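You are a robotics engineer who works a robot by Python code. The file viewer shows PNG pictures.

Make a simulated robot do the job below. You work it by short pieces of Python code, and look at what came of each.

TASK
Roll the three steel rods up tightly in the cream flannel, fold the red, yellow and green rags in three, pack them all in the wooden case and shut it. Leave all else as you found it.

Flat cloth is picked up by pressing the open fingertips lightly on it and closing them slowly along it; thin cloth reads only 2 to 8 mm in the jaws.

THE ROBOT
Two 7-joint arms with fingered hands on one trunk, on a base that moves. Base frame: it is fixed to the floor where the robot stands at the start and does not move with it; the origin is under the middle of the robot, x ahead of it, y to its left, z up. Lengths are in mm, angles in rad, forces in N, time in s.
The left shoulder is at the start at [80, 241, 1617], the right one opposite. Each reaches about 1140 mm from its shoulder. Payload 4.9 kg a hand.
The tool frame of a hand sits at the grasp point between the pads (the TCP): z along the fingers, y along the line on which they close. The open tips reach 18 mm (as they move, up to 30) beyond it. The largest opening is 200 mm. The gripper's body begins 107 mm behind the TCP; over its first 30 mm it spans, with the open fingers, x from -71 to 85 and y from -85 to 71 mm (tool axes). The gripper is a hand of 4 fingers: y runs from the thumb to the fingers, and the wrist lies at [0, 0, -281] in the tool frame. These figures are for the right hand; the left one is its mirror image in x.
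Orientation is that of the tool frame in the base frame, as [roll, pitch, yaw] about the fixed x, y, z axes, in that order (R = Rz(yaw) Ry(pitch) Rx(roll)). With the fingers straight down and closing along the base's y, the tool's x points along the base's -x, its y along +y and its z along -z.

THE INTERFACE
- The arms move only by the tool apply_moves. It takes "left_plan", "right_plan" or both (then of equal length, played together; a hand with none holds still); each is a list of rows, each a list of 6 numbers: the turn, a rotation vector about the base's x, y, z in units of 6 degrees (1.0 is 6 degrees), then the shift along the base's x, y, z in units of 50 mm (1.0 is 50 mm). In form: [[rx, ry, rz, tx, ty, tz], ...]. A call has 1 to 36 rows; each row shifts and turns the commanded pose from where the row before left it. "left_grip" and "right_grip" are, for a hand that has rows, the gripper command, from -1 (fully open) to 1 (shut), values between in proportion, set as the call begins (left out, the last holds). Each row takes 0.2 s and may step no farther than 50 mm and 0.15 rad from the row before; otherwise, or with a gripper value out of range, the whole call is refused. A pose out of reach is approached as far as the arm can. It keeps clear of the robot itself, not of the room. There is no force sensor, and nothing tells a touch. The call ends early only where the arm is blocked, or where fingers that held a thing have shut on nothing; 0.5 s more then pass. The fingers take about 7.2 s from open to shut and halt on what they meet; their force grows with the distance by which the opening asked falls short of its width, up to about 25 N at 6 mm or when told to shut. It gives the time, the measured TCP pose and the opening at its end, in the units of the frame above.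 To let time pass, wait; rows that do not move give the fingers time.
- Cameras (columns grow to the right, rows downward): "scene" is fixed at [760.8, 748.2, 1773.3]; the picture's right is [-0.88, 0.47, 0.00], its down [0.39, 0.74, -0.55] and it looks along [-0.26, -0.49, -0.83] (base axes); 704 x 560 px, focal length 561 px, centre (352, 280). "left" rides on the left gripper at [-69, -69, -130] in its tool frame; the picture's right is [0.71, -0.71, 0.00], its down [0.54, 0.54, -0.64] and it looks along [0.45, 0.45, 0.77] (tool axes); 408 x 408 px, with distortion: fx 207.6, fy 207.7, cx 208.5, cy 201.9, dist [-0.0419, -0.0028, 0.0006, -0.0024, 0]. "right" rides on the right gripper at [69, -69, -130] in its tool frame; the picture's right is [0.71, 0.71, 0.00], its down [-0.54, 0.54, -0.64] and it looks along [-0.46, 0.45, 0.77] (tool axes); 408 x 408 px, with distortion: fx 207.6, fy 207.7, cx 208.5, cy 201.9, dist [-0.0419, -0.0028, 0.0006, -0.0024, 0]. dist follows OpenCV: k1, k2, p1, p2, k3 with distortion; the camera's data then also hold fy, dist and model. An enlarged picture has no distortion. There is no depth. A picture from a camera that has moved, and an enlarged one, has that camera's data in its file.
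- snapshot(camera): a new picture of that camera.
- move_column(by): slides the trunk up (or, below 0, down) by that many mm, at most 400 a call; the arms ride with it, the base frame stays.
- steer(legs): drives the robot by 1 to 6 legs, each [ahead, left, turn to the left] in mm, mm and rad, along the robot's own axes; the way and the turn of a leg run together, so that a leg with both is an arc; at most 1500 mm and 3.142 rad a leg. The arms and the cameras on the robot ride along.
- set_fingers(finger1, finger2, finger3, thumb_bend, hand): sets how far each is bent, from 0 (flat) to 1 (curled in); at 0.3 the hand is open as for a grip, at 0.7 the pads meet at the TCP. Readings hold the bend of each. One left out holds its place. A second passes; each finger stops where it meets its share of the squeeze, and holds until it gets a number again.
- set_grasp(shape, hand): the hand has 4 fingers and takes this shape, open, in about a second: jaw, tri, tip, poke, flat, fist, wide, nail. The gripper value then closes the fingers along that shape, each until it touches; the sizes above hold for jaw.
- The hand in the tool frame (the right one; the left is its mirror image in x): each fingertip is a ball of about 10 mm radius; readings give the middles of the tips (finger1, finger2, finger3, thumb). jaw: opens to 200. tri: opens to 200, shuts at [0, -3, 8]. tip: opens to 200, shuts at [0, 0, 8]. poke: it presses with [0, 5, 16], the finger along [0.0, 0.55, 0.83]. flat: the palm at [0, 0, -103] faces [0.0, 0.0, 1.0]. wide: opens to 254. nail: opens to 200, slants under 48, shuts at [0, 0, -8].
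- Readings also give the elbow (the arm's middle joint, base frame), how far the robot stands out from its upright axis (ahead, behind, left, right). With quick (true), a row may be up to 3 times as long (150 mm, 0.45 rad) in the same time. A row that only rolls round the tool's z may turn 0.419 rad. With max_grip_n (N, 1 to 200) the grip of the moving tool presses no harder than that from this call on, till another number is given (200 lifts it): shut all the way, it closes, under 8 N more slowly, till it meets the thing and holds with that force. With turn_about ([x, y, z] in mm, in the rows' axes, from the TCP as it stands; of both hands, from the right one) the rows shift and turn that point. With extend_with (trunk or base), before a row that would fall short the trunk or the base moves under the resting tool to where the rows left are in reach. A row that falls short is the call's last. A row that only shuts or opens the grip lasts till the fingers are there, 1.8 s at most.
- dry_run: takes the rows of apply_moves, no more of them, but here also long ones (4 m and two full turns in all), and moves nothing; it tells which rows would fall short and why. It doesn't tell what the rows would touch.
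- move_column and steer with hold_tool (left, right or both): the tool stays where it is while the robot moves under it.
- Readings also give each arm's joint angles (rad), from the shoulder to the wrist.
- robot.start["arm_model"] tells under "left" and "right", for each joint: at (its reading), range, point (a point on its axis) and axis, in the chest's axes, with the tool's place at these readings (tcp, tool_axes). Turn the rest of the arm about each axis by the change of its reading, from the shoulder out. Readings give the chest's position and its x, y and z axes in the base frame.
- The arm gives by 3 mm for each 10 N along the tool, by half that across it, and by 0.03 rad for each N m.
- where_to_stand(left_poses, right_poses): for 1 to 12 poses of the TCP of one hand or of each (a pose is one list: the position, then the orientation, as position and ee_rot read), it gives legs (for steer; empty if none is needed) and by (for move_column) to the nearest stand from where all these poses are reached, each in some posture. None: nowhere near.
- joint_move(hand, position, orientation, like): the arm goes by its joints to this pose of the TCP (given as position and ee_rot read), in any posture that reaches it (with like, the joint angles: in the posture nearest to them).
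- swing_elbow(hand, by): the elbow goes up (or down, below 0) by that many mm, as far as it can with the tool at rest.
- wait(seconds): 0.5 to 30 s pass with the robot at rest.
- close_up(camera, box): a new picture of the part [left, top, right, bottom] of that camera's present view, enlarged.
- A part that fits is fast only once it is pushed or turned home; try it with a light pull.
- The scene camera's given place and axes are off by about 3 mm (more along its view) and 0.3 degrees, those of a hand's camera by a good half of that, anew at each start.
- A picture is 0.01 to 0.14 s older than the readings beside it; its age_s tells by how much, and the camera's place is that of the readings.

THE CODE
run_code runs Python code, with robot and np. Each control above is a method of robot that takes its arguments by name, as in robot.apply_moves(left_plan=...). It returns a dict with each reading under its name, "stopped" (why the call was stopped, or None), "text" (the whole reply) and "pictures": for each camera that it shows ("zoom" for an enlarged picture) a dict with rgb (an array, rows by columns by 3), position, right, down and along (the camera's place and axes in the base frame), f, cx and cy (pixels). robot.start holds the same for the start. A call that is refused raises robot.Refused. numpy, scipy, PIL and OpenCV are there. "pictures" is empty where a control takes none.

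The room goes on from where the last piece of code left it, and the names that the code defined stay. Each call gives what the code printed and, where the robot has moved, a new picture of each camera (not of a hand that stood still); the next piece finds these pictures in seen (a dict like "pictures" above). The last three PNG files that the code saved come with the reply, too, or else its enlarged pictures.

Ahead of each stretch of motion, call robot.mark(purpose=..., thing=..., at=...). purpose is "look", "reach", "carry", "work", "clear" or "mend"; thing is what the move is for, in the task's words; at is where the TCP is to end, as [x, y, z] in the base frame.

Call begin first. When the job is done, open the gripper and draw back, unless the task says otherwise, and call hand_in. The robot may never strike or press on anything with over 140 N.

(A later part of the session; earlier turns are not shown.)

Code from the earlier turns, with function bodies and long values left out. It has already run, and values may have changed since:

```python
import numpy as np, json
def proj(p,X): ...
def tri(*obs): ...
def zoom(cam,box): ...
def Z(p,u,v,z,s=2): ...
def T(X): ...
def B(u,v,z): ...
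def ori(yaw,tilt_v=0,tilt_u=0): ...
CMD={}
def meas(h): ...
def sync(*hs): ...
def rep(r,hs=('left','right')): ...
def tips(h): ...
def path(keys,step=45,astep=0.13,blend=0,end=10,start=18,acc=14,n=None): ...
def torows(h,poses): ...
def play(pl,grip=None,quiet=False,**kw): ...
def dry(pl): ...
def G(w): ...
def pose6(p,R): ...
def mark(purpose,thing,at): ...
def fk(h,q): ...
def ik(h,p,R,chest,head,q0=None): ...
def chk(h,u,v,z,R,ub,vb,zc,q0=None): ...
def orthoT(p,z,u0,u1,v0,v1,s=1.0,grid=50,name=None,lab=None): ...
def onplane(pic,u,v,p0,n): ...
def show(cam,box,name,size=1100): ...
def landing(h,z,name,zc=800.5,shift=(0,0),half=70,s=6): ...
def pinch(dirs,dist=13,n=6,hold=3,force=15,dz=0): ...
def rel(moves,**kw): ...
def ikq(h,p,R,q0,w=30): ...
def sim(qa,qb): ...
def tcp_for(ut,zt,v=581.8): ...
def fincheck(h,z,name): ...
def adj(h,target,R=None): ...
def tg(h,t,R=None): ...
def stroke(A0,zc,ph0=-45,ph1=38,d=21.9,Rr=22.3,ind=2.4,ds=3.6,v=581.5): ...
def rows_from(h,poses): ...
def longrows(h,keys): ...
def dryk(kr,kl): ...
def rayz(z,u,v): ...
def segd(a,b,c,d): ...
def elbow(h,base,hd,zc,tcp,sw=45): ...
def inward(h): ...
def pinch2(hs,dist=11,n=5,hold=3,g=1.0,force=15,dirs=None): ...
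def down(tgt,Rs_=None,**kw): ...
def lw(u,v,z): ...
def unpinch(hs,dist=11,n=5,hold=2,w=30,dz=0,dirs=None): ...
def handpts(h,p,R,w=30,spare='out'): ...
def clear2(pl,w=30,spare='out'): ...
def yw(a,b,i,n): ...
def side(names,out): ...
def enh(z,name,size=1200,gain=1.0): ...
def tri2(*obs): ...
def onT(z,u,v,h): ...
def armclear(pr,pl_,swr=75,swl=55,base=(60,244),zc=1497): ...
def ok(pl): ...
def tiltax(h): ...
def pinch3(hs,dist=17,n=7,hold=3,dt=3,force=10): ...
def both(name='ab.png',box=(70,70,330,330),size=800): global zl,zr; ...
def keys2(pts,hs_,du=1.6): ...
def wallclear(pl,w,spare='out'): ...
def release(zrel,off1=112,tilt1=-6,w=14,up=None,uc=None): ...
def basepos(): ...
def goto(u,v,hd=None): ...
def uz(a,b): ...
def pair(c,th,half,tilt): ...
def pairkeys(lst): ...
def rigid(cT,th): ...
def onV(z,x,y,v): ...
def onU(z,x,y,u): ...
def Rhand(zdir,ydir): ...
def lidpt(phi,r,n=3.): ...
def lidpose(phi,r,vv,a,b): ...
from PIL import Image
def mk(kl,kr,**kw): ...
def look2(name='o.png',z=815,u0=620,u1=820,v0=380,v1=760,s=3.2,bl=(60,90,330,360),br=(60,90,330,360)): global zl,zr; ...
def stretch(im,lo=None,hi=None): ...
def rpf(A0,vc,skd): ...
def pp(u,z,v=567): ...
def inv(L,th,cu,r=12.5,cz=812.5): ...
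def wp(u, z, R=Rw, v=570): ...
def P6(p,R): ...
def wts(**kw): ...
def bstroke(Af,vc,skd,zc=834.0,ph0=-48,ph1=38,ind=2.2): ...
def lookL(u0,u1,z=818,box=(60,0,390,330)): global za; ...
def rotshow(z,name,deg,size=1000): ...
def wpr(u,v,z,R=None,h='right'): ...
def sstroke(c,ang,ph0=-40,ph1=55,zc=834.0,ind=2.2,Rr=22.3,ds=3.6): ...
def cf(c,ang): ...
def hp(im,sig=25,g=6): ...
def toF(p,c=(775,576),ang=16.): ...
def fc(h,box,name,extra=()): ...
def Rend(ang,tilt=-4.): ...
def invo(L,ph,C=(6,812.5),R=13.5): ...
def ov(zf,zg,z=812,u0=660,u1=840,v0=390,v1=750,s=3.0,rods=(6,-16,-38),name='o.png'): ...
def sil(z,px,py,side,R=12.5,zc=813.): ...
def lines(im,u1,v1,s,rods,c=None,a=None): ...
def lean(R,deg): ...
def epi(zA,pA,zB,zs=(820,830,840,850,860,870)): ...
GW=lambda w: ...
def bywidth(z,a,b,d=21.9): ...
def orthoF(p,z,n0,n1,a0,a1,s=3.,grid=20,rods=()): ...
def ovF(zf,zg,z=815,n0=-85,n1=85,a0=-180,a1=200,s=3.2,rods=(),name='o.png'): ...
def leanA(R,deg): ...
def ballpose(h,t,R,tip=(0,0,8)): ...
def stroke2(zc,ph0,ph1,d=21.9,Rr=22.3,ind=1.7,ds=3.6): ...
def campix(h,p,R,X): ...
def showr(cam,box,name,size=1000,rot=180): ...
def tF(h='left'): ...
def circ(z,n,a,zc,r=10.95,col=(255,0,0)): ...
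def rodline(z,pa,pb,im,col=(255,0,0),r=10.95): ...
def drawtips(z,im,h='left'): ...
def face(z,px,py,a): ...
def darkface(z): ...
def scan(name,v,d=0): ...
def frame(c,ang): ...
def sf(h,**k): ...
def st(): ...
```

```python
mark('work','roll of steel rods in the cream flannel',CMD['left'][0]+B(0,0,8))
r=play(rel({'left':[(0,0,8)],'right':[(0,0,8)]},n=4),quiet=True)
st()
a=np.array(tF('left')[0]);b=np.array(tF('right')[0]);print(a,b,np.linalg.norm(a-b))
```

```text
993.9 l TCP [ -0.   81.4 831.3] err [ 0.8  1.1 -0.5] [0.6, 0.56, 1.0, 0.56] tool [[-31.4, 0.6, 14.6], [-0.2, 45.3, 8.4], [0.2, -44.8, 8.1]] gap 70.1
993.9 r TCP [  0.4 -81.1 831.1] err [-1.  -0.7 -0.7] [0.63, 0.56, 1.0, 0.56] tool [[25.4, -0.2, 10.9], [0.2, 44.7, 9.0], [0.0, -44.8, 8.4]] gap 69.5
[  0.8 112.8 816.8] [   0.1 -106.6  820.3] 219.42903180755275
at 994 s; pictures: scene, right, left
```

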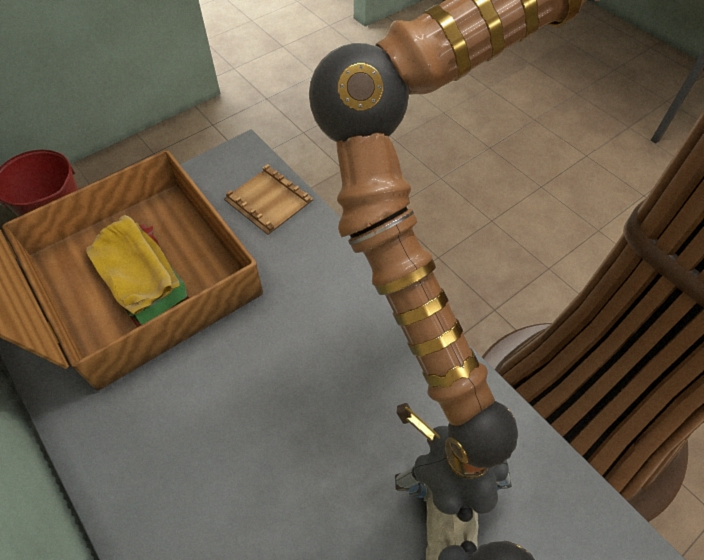

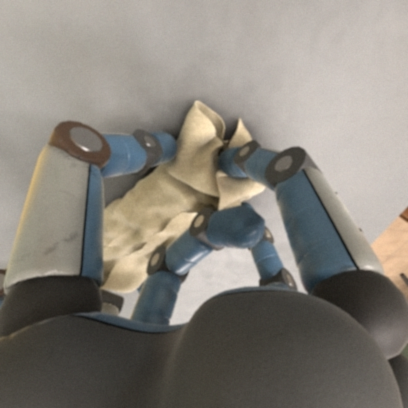

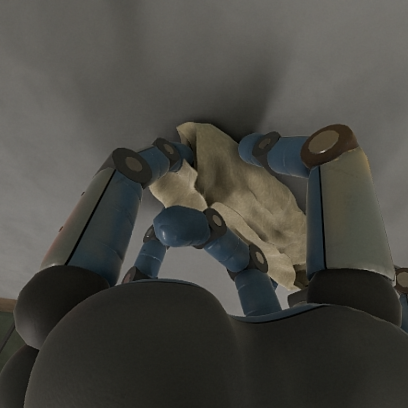

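```python
r=play(rel({'left':[(0,0,4.5)],'right':[(0,0,2)]},n=2),quiet=True)
st()
def ends():
    a=np.array(tF('left')[0]);b=np.array(tF('right')[0]);print('ends',a,b,round(np.linalg.norm(a-b),1))
ends()
sf('left',finger2=0.585,thumb_bend=0.585)
sf('right',finger2=0.585,thumb_bend=0.585)
ends();print(tF('left'),tF('right'))
show('left',[100,80,340,320],'l.png',900)
show('right',[70,80,310,320],'r.png',900)
show('scene',[370,440,530,560],'s.png',900)
```

```text
994.6 l TCP [  0.3  81.4 836. ] err [ 0.6  1.4 -0.3] [0.6, 0.56, 1.0, 0.56] tool [[-31.4, 0.6, 14.6], [-0.2, 45.3, 8.4], [0.2, -44.8, 8.1]] gap 70.1
994.6 r TCP [  0.7 -81.4 833. ] err [-1.4 -0.7 -0.8] [0.63, 0.56, 1.0, 0.56] tool [[25.4, -0.2, 10.9], [0.2, 44.7, 9.0], [0.0, -44.8, 8.4]] gap 69.5
ends [  1.2 112.9 821.5] [   0.4 -106.8  822.2] 219.7
995.4 l TCP [  0.3  81.4 836. ] err [ 0.6  1.4 -0.3] [0.6, 0.58, 1.0, 0.58] tool [[-31.4, 0.6, 14.6], [0.9, 39.6, 9.2], [1.1, -40.0, 8.3]] gap 59.6
995.4 r TCP [  0.7 -81.5 832.9] err [-1.4 -0.8 -0.9] [0.63, 0.56, 1.0, 0.56] tool [[25.4, -0.2, 10.9], [0.2, 44.7, 9.0], [0.0, -44.8, 8.4]] gap 69.5
996.3 l TCP [  0.3  81.4 836. ] err [ 0.6  1.4 -0.3] [0.6, 0.58, 1.0, 0.58] tool [[-31.4, 0.6, 14.6], [0.9, 39.6, 9.2], [1.1, -40.0, 8.3]] gap 59.6
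996.3 r TCP [  0.5 -81.5 832.9] err [-1.4 -0.9 -0.9] [0.63, 0.58, 1.0, 0.58] tool [[25.4, -0.2, 10.9], [-0.4, 40.3, 8.0], [0.1, -39.8, 8.0]] gap 60.1
ends [  1.2 112.9 821.5] [   0.3 -107.   822.1] 219.9
[[1.2, 112.9, 821.5], [40.0, 80.4, 826.9], [-0.4, 107.5, 893.1], [-39.6, 80.6, 827.6]] [[0.3, -107.0, 822.1], [40.9, -81.4, 825.0], [0.3, -106.5, 889.9], [-39.2, -81.5, 824.8]]
at 996 s; pictures: scene, right, left, l.png, r.png, s.png
```

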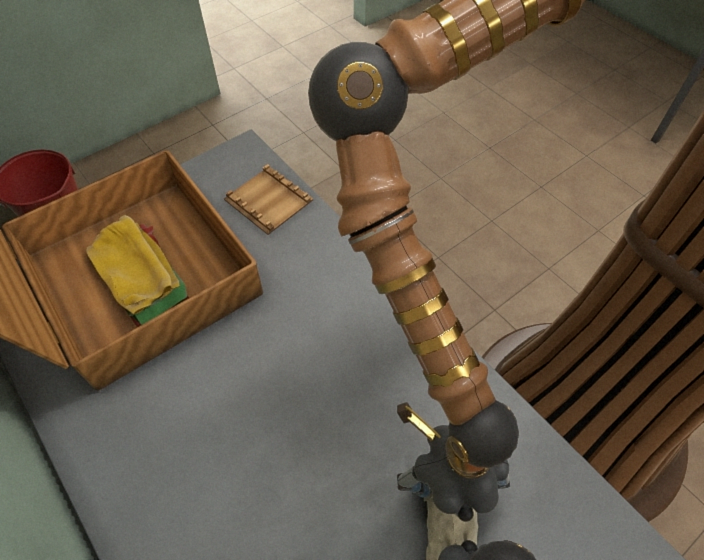

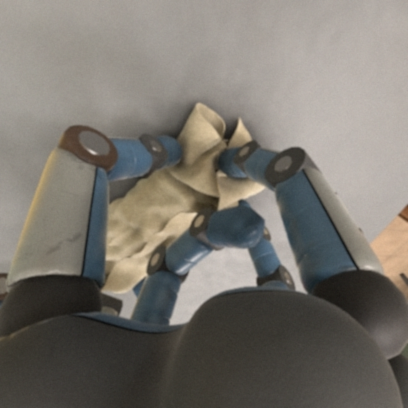

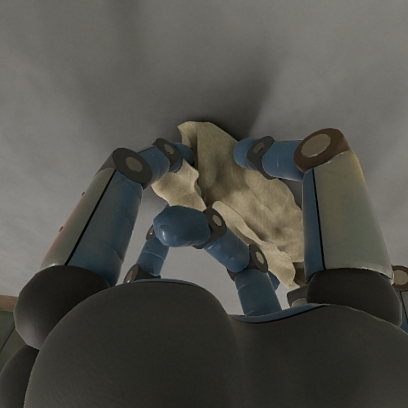

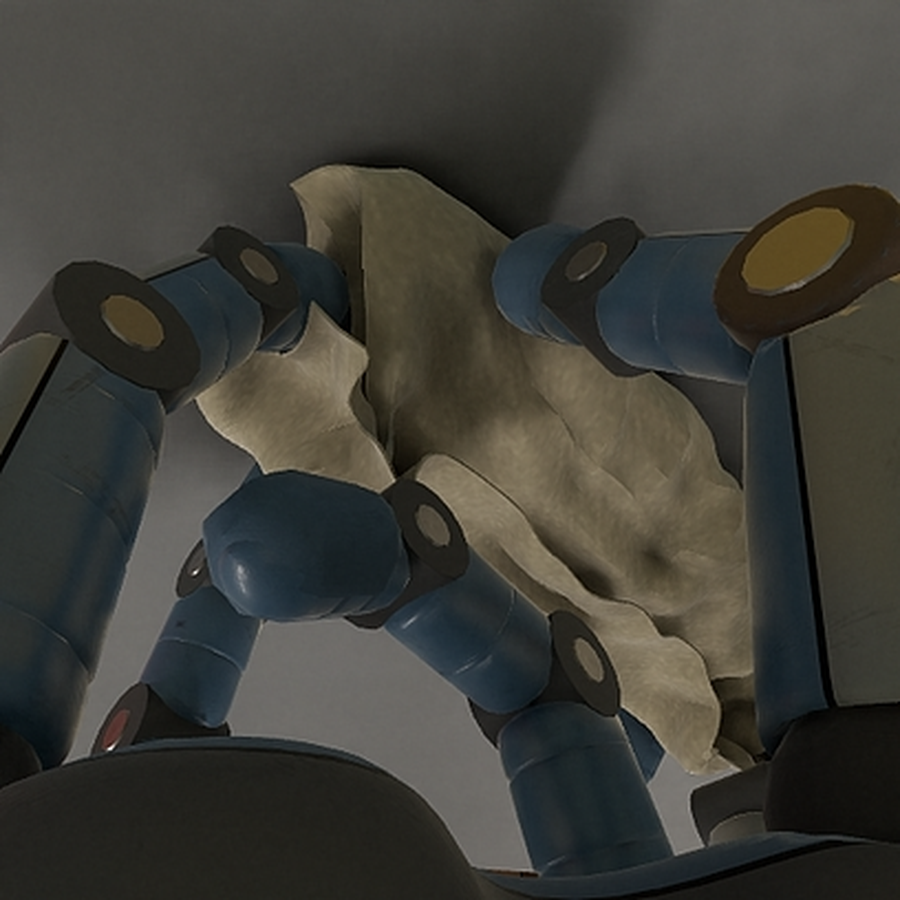

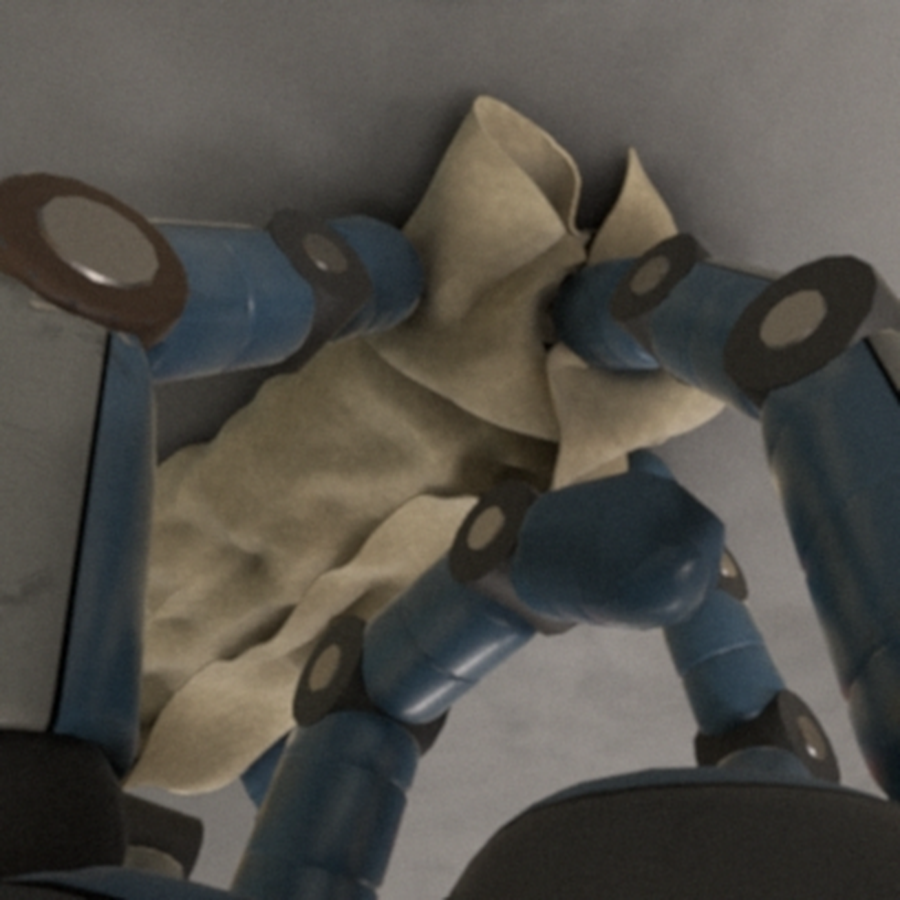

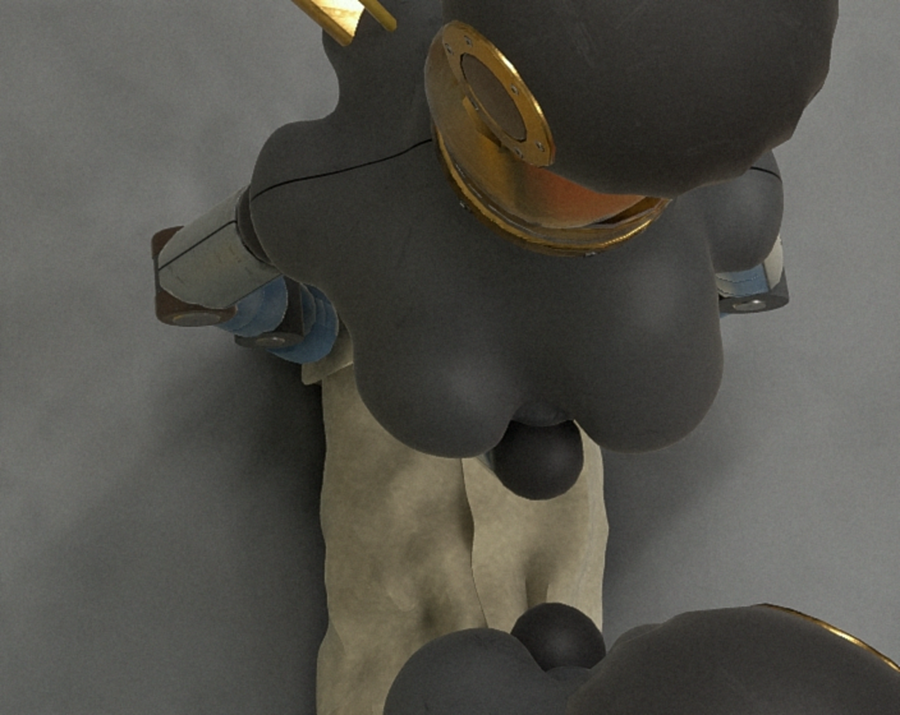

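```python
sf('left',finger2=0.605,thumb_bend=0.605)
sf('right',finger2=0.605,thumb_bend=0.605)
ends();print(tF('left'),tF('right'))
def three():
    show('left',[100,80,340,320],'l.png',800)
    show('right',[70,80,310,320],'r.png',800)
    show('scene',[370,440,530,560],'s.png',800)
three()
```

```text
997.2 l TCP [  0.3  81.4 836. ] err [ 0.6  1.4 -0.3] [0.6, 0.6, 1.0, 0.6] tool [[-31.4, 0.6, 14.6], [-0.5, 35.3, 9.5], [-0.7, -34.9, 8.0]] gap 50.2
997.2 r TCP [  0.5 -81.5 832.9] err [-1.4 -0.9 -0.9] [0.63, 0.58, 1.0, 0.58] tool [[25.4, -0.2, 10.9], [-0.4, 40.3, 8.0], [0.1, -39.8, 8.0]] gap 60.1
998.1 l TCP [  0.3  81.5 836. ] err [ 0.7  1.3 -0.3] [0.6, 0.6, 1.0, 0.6] tool [[-31.4, 0.1, 13.9], [-0.5, 35.3, 9.5], [-0.7, -34.9, 8.0]] gap 50.2
998.1 r TCP [  0.5 -81.5 833.2] err [-1.3 -0.9 -0.6] [0.63, 0.6, 1.0, 0.6] tool [[25.0, 1.6, 11.1], [-0.1, 35.9, 9.0], [0.0, -34.9, 8.3]] gap 50.8
ends [  0.6 112.9 822.2] [   2.  -106.5  822.2] 219.4
[[0.6, 112.9, 822.2], [35.6, 81.8, 826.6], [-0.5, 107.5, 893.1], [-34.6, 82.4, 827.9]] [[2.0, -106.5, 822.2], [36.4, -81.6, 824.3], [0.2, -106.5, 890.2], [-34.4, -81.3, 824.8]]
at 998 s; pictures: scene, right, left, l.png, r.png, s.png
```

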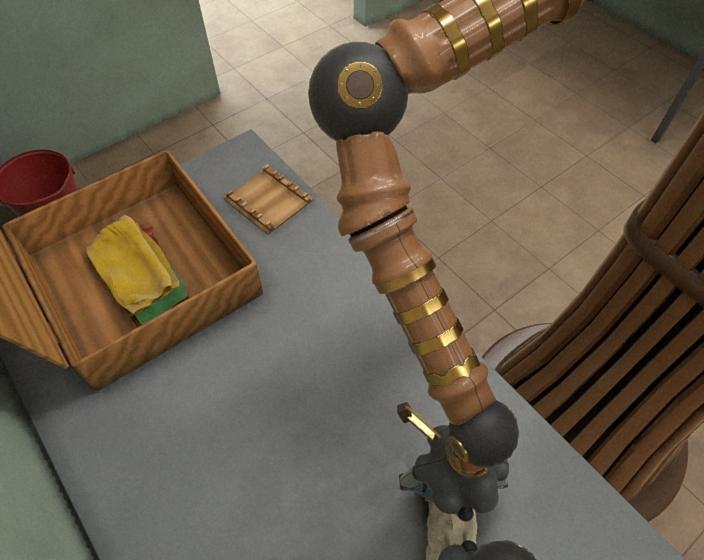

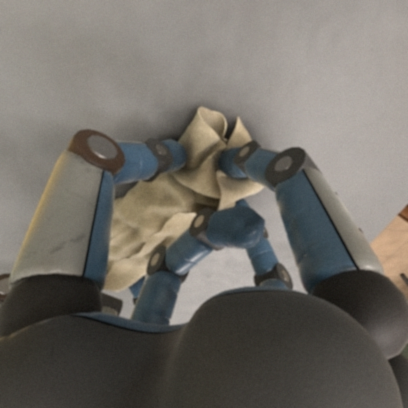

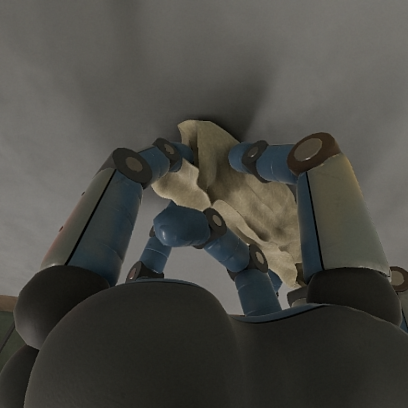

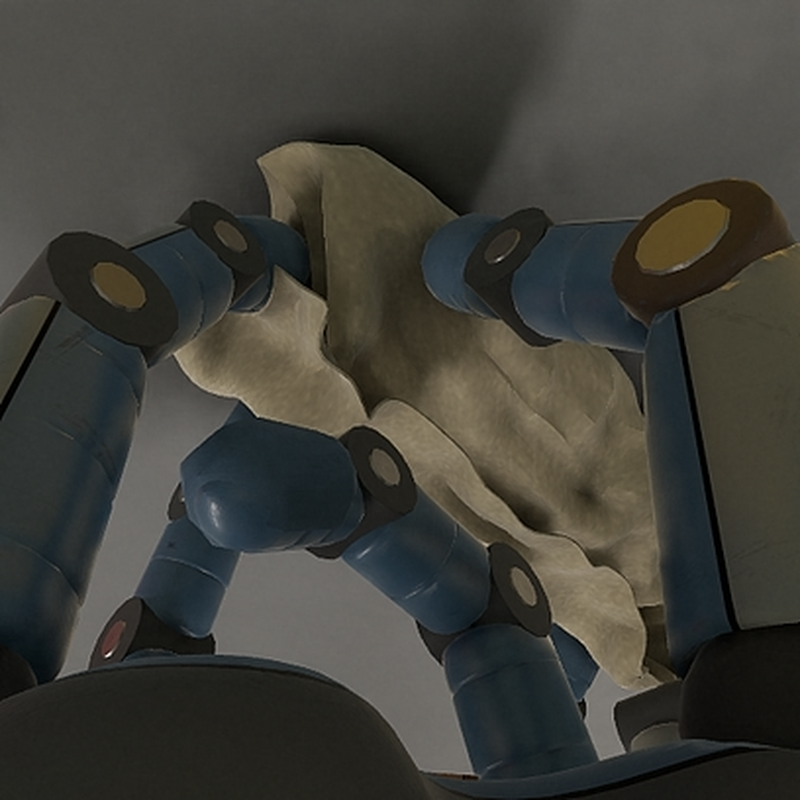

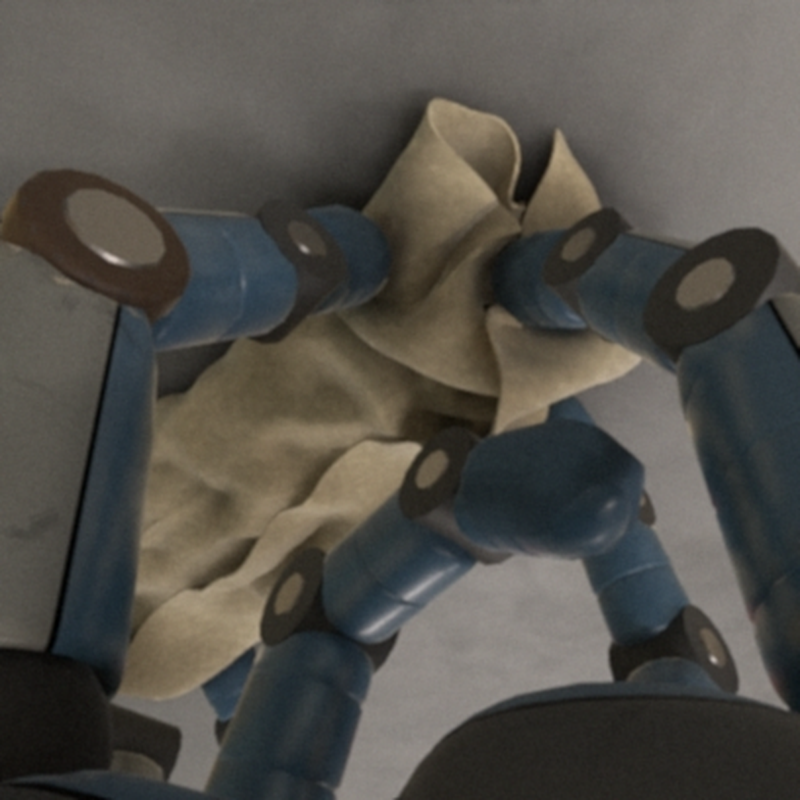

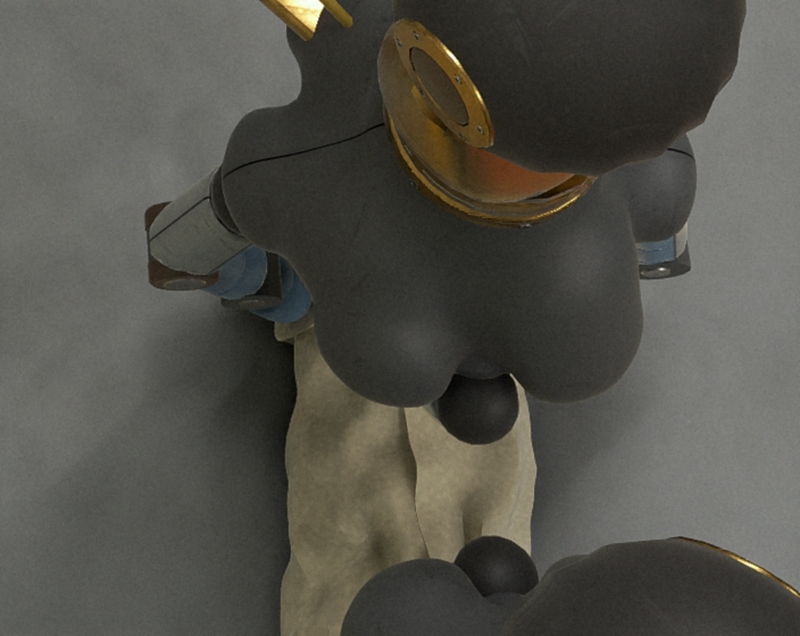

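```python
r=play(rel({'left':[(0,0,2.5)],'right':[(0,0,3.5)]},n=2),quiet=True)
ends()
sf('left',finger2=0.625,thumb_bend=0.625)
sf('right',finger2=0.625,thumb_bend=0.625)
ends();print(tF('left'),tF('right'))
three()
```

```text
ends [  1.1 113.1 824.5] [   2.2 -106.5  825.6] 219.6
999.7 l TCP [  0.7  81.7 838.4] err [ 0.5  1.8 -0.4] [0.6, 0.62, 1.0, 0.62] tool [[-31.4, 0.1, 13.9], [0.0, 30.4, 8.9], [0.4, -29.8, 8.5]] gap 40.2
999.7 r TCP [  0.6 -81.4 836.6] err [-1.3 -0.8 -0.7] [0.63, 0.6, 1.0, 0.6] tool [[24.7, 0.4, 11.0], [0.5, 35.3, 9.4], [0.3, -35.4, 7.8]] gap 50.7
1000.6 l TCP [  0.7  81.6 838.4] err [ 0.4  1.7 -0.4] [0.6, 0.62, 1.0, 0.62] tool [[-31.4, 0.1, 13.9], [0.0, 30.4, 8.9], [0.4, -29.8, 8.5]] gap 40.2
1000.6 r TCP [  0.5 -81.4 836.8] err [-1.2 -0.8 -0.5] [0.63, 0.62, 1.0, 0.62] tool [[24.7, 0.4, 11.0], [0.0, 30.9, 8.4], [-0.5, -30.3, 8.5]] gap 41.2
ends [  1.  113.1 824.6] [   0.8 -106.1  825.9] 219.2
[[1.0, 113.1, 824.6], [31.1, 81.5, 829.6], [-0.1, 107.6, 895.5], [-29.1, 81.4, 829.8]] [[0.8, -106.1, 825.9], [31.4, -81.6, 828.5], [0.3, -106.5, 893.8], [-29.8, -80.8, 828.2]]
at 1001 s; pictures: scene, right, left, l.png, r.png, s.png
```

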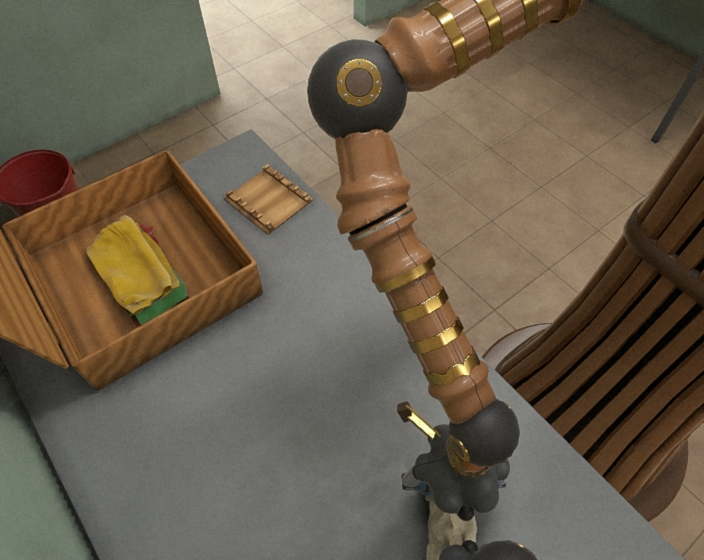

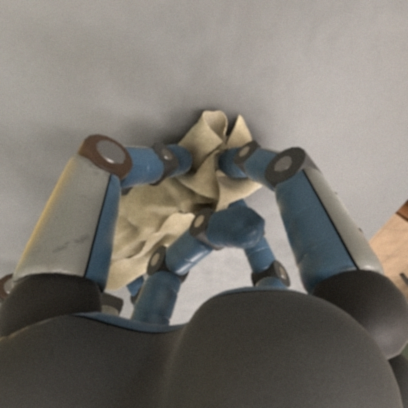

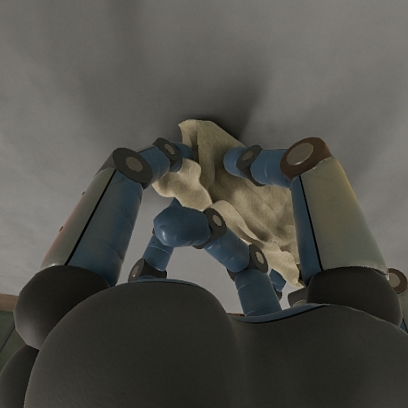

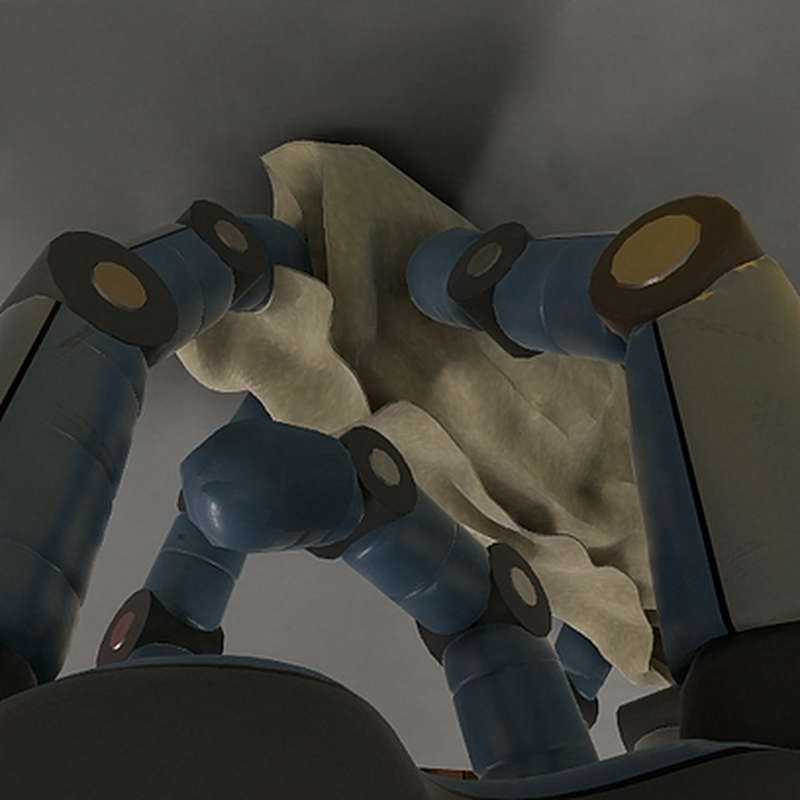

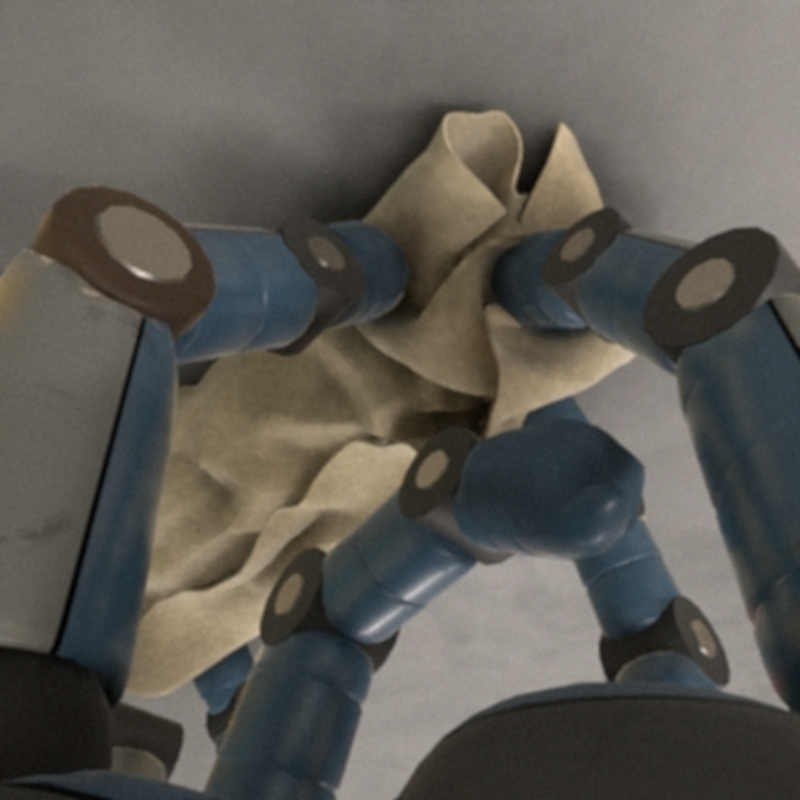

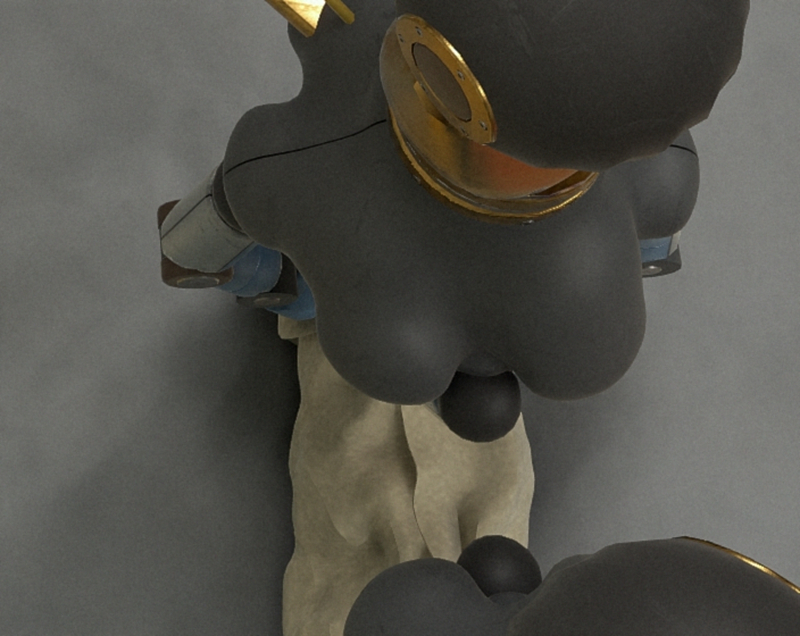

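```python
sf('left',finger2=0.643,thumb_bend=0.643)
sf('right',finger2=0.643,thumb_bend=0.643)
ends();print(tF('left'),tF('right'))
three()
```

```text
1001.5 l TCP [  0.3  81.7 839.1] err [0.7 1.5 0.3] [0.6, 0.63, 1.0, 0.64] tool [[-30.4, -1.0, 13.9], [-0.2, 26.7, 9.4], [0.6, -24.7, 7.4]] gap 31.4
1001.5 r TCP [  0.4 -81.4 836.8] err [-1.2 -0.9 -0.5] [0.63, 0.62, 1.0, 0.62] tool [[24.7, 0.4, 11.0], [-0.1, 30.4, 9.6], [0.2, -29.6, 7.6]] gap 40.0
1002.5 l TCP [  0.5  82.2 839.3] err [0.9 2.1 0.5] [0.59, 0.63, 1.0, 0.64] tool [[-30.4, -1.0, 13.9], [0.6, 25.6, 9.1], [0.6, -24.7, 7.4]] gap 30.3
1002.5 r TCP [  0.2 -81.4 837.9] err [-1.  -1.   0.6] [0.64, 0.63, 1.0, 0.64] tool [[24.0, -1.5, 10.4], [-0.1, 25.8, 9.2], [0.1, -24.4, 8.3]] gap 30.2
ends [ -0.3 112.7 825.5] [  -1.4 -105.4  827.6] 218.1
[[-0.3, 112.7, 825.5], [26.2, 81.5, 830.3], [-0.2, 108.3, 896.4], [-24.1, 81.8, 831.8]] [[-1.4, -105.4, 827.6], [26.0, -81.4, 828.8], [-0.1, -106.4, 894.9], [-24.2, -81.3, 829.5]]
at 1003 s; pictures: scene, right, left, l.png, r.png, s.png
```

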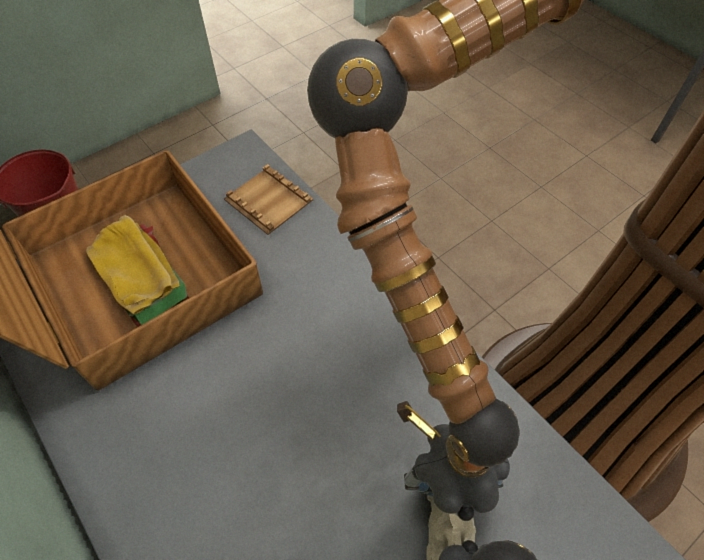

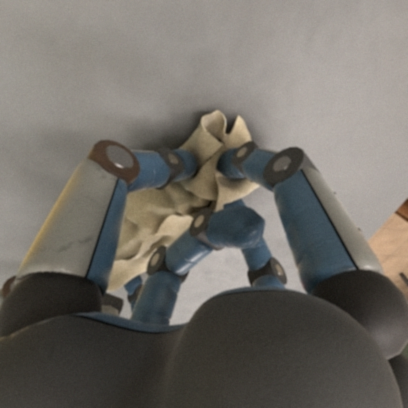

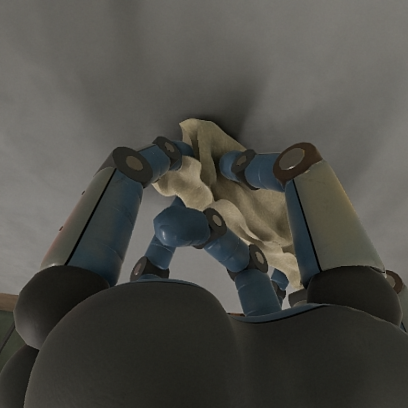

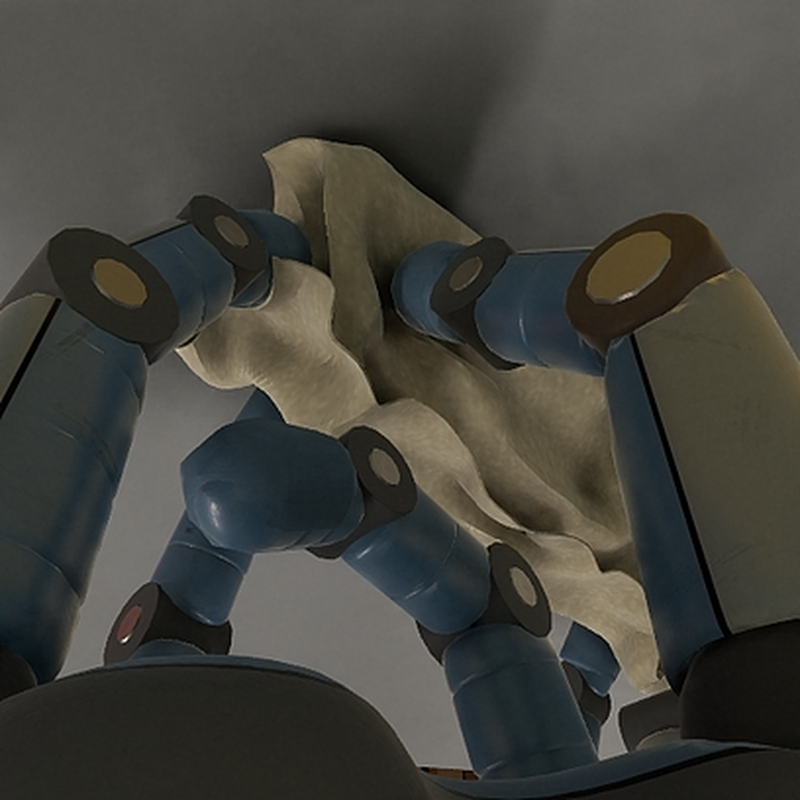

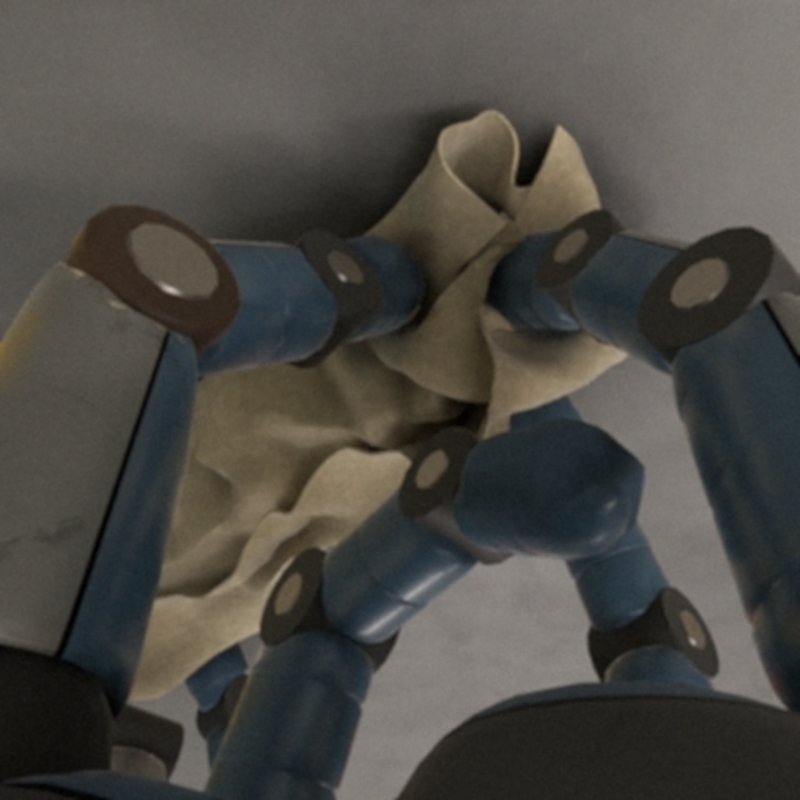

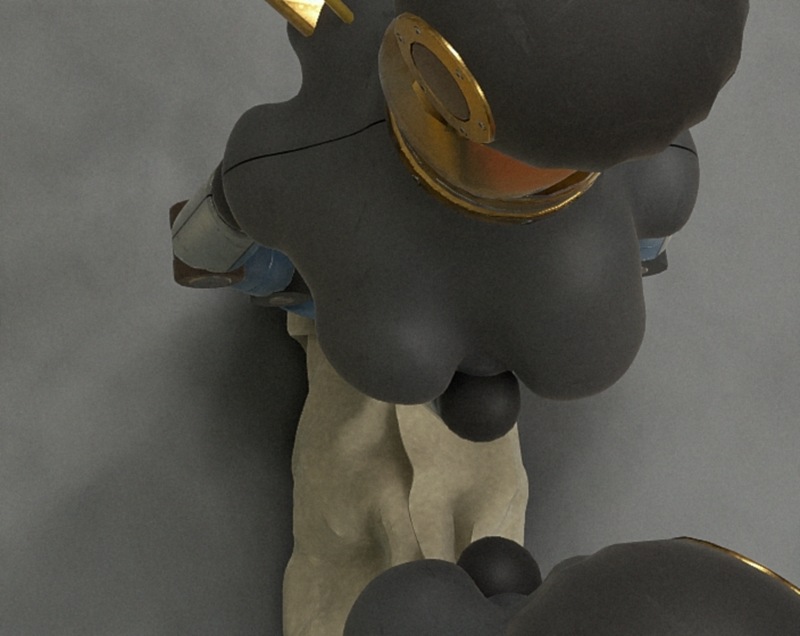

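```python
r=play(rel({'left':[(0,0,3.5)],'right':[(0,0,4.5)]},n=2),quiet=True)
st();ends();print(tF('left'),tF('right'))
sf('left',finger2=0.75,thumb_bend=0.75)
sf('right',finger2=0.75,thumb_bend=0.75)
ends();print(tF('left'),tF('right'))
three()
```

```text
1003.3 l TCP [  0.3  82.3 842.3] err [1.1 2.1 0. ] [0.59, 0.64, 1.0, 0.64] tool [[-32.3, 0.1, 14.9], [-0.1, 25.1, 8.0], [0.6, -24.7, 7.4]] gap 29.8
1003.3 r TCP [  0.9 -81.8 841. ] err [-1.9 -0.9 -0.8] [0.64, 0.64, 1.0, 0.64] tool [[22.3, 0.5, 10.3], [-0.4, 25.5, 9.2], [-0.2, -25.1, 9.3]] gap 30.6
ends [  0.7 114.7 827.5] [   1.4 -104.2  830.8] 218.9
[[0.7, 114.7, 827.5], [25.5, 82.3, 834.4], [-0.4, 108.3, 899.4], [-24.3, 81.9, 834.8]] [[1.4, -104.2, 830.8], [26.5, -81.6, 831.9], [0.7, -106.9, 898.0], [-24.1, -81.5, 831.6]]
1004.6 l TCP [ -1.7  82.1 846. ] err [2.6 0.7 3.7] [0.59, 0.62, 1.0, 0.72] tool [[-32.4, 2.9, 14.9], [-0.6, 26.0, 11.9], [-0.6, -4.2, 4.5]] gap 10.2
1004.6 r TCP [  0.9 -82.3 841. ] err [-2.1 -1.3 -0.8] [0.64, 0.64, 1.0, 0.64] tool [[22.3, 0.5, 10.3], [-0.4, 25.5, 9.2], [-0.2, -25.1, 9.3]] gap 30.6
1005.9 l TCP [ -0.8  82.  846.1] err [1.9 1.1 3.8] [0.59, 0.62, 1.0, 0.73] tool [[-31.9, 3.0, 14.0], [-1.0, 25.8, 12.2], [0.2, -3.2, 5.2]] gap 9.0
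1005.9 r TCP [  0.1 -81.9 842.8] err [-1.2 -1.4  1. ] [0.64, 0.61, 1.0, 0.7] tool [[21.7, 0.7, 9.4], [-1.1, 28.9, 13.0], [0.1, -10.3, 8.4]] gap 19.2
ends [  2.5 113.9 832.2] [   0.8 -103.6  833.5] 217.5
[[2.5, 113.9, 832.2], [25.1, 82.9, 834.0], [-1.7, 108.1, 903.2], [-4.0, 81.9, 840.9]] [[0.8, -103.6, 833.5], [29.1, -81.0, 830.0], [-0.3, -106.9, 899.8], [-10.1, -82.0, 834.3]]
at 1007 s; pictures: scene, right, left, l.png, r.png, s.png
```

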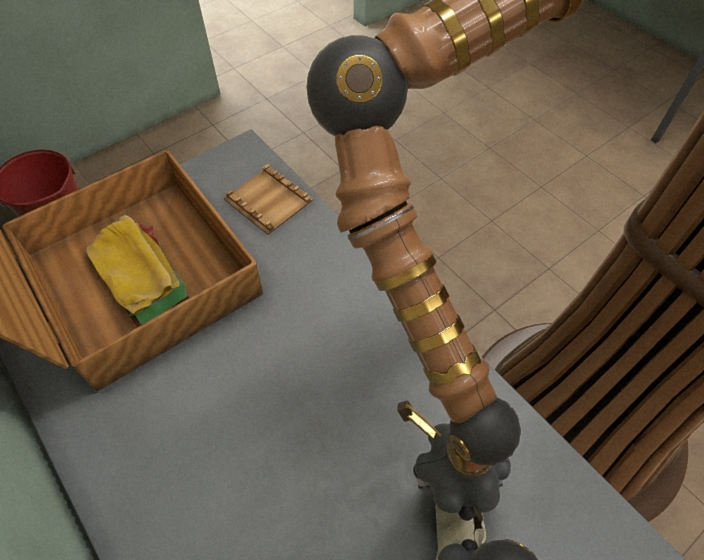

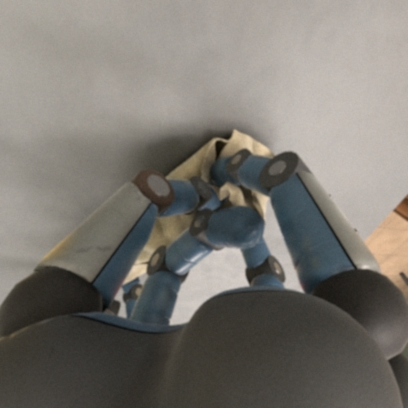

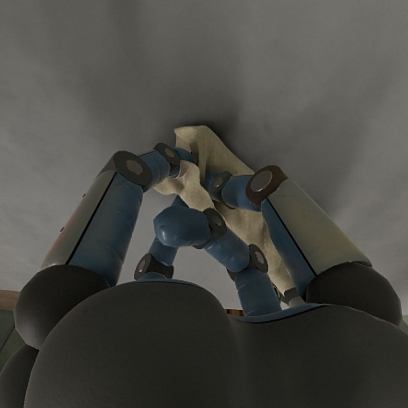

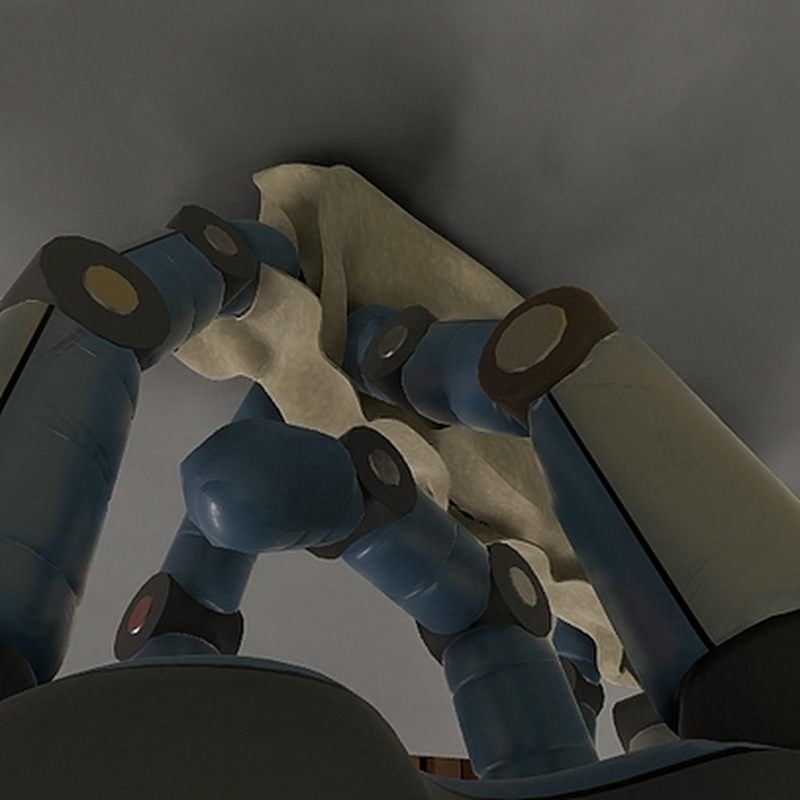

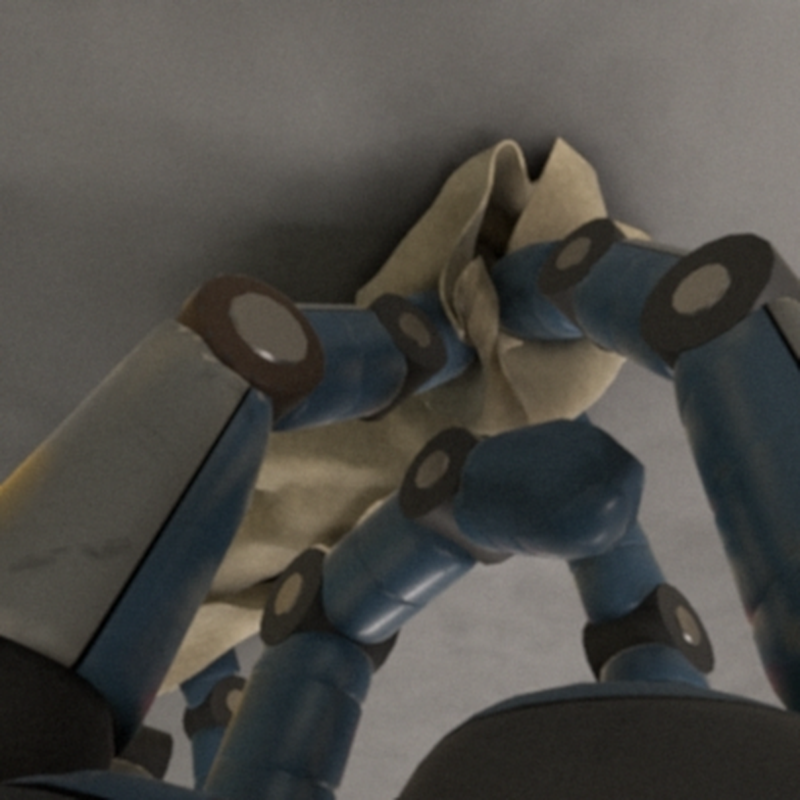

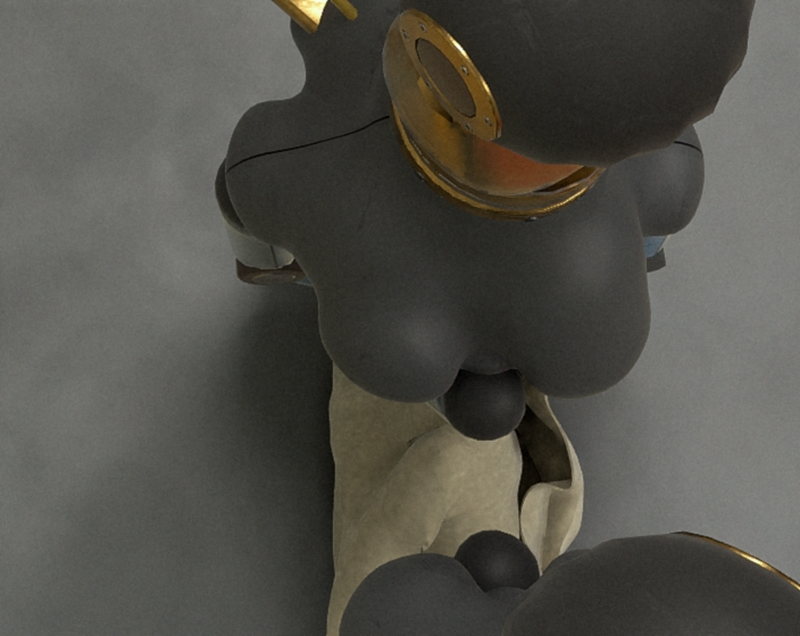

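```python
z=show('left',[150,110,270,230],'l.png',1000); 
im=Image.open('l.png'); a=np.array(im).astype(float); a=255*(a/ a.max())**0.6; im=Image.fromarray(a.astype('uint8')); drawtips(z,im,'left'); im.save('l.png')
z=show('right',[160,110,280,230],'r.png',1000)
im=Image.open('r.png'); a=np.array(im).astype(float); a=255*(a/ a.max())**0.6; im=Image.fromarray(a.astype('uint8')); drawtips(z,im,'right'); im.save('r.png')
z=show('scene',[410,490,510,560],'s.png',1000)
```

```text
at 1011 s; pictures: l.png, r.png, s.png
```

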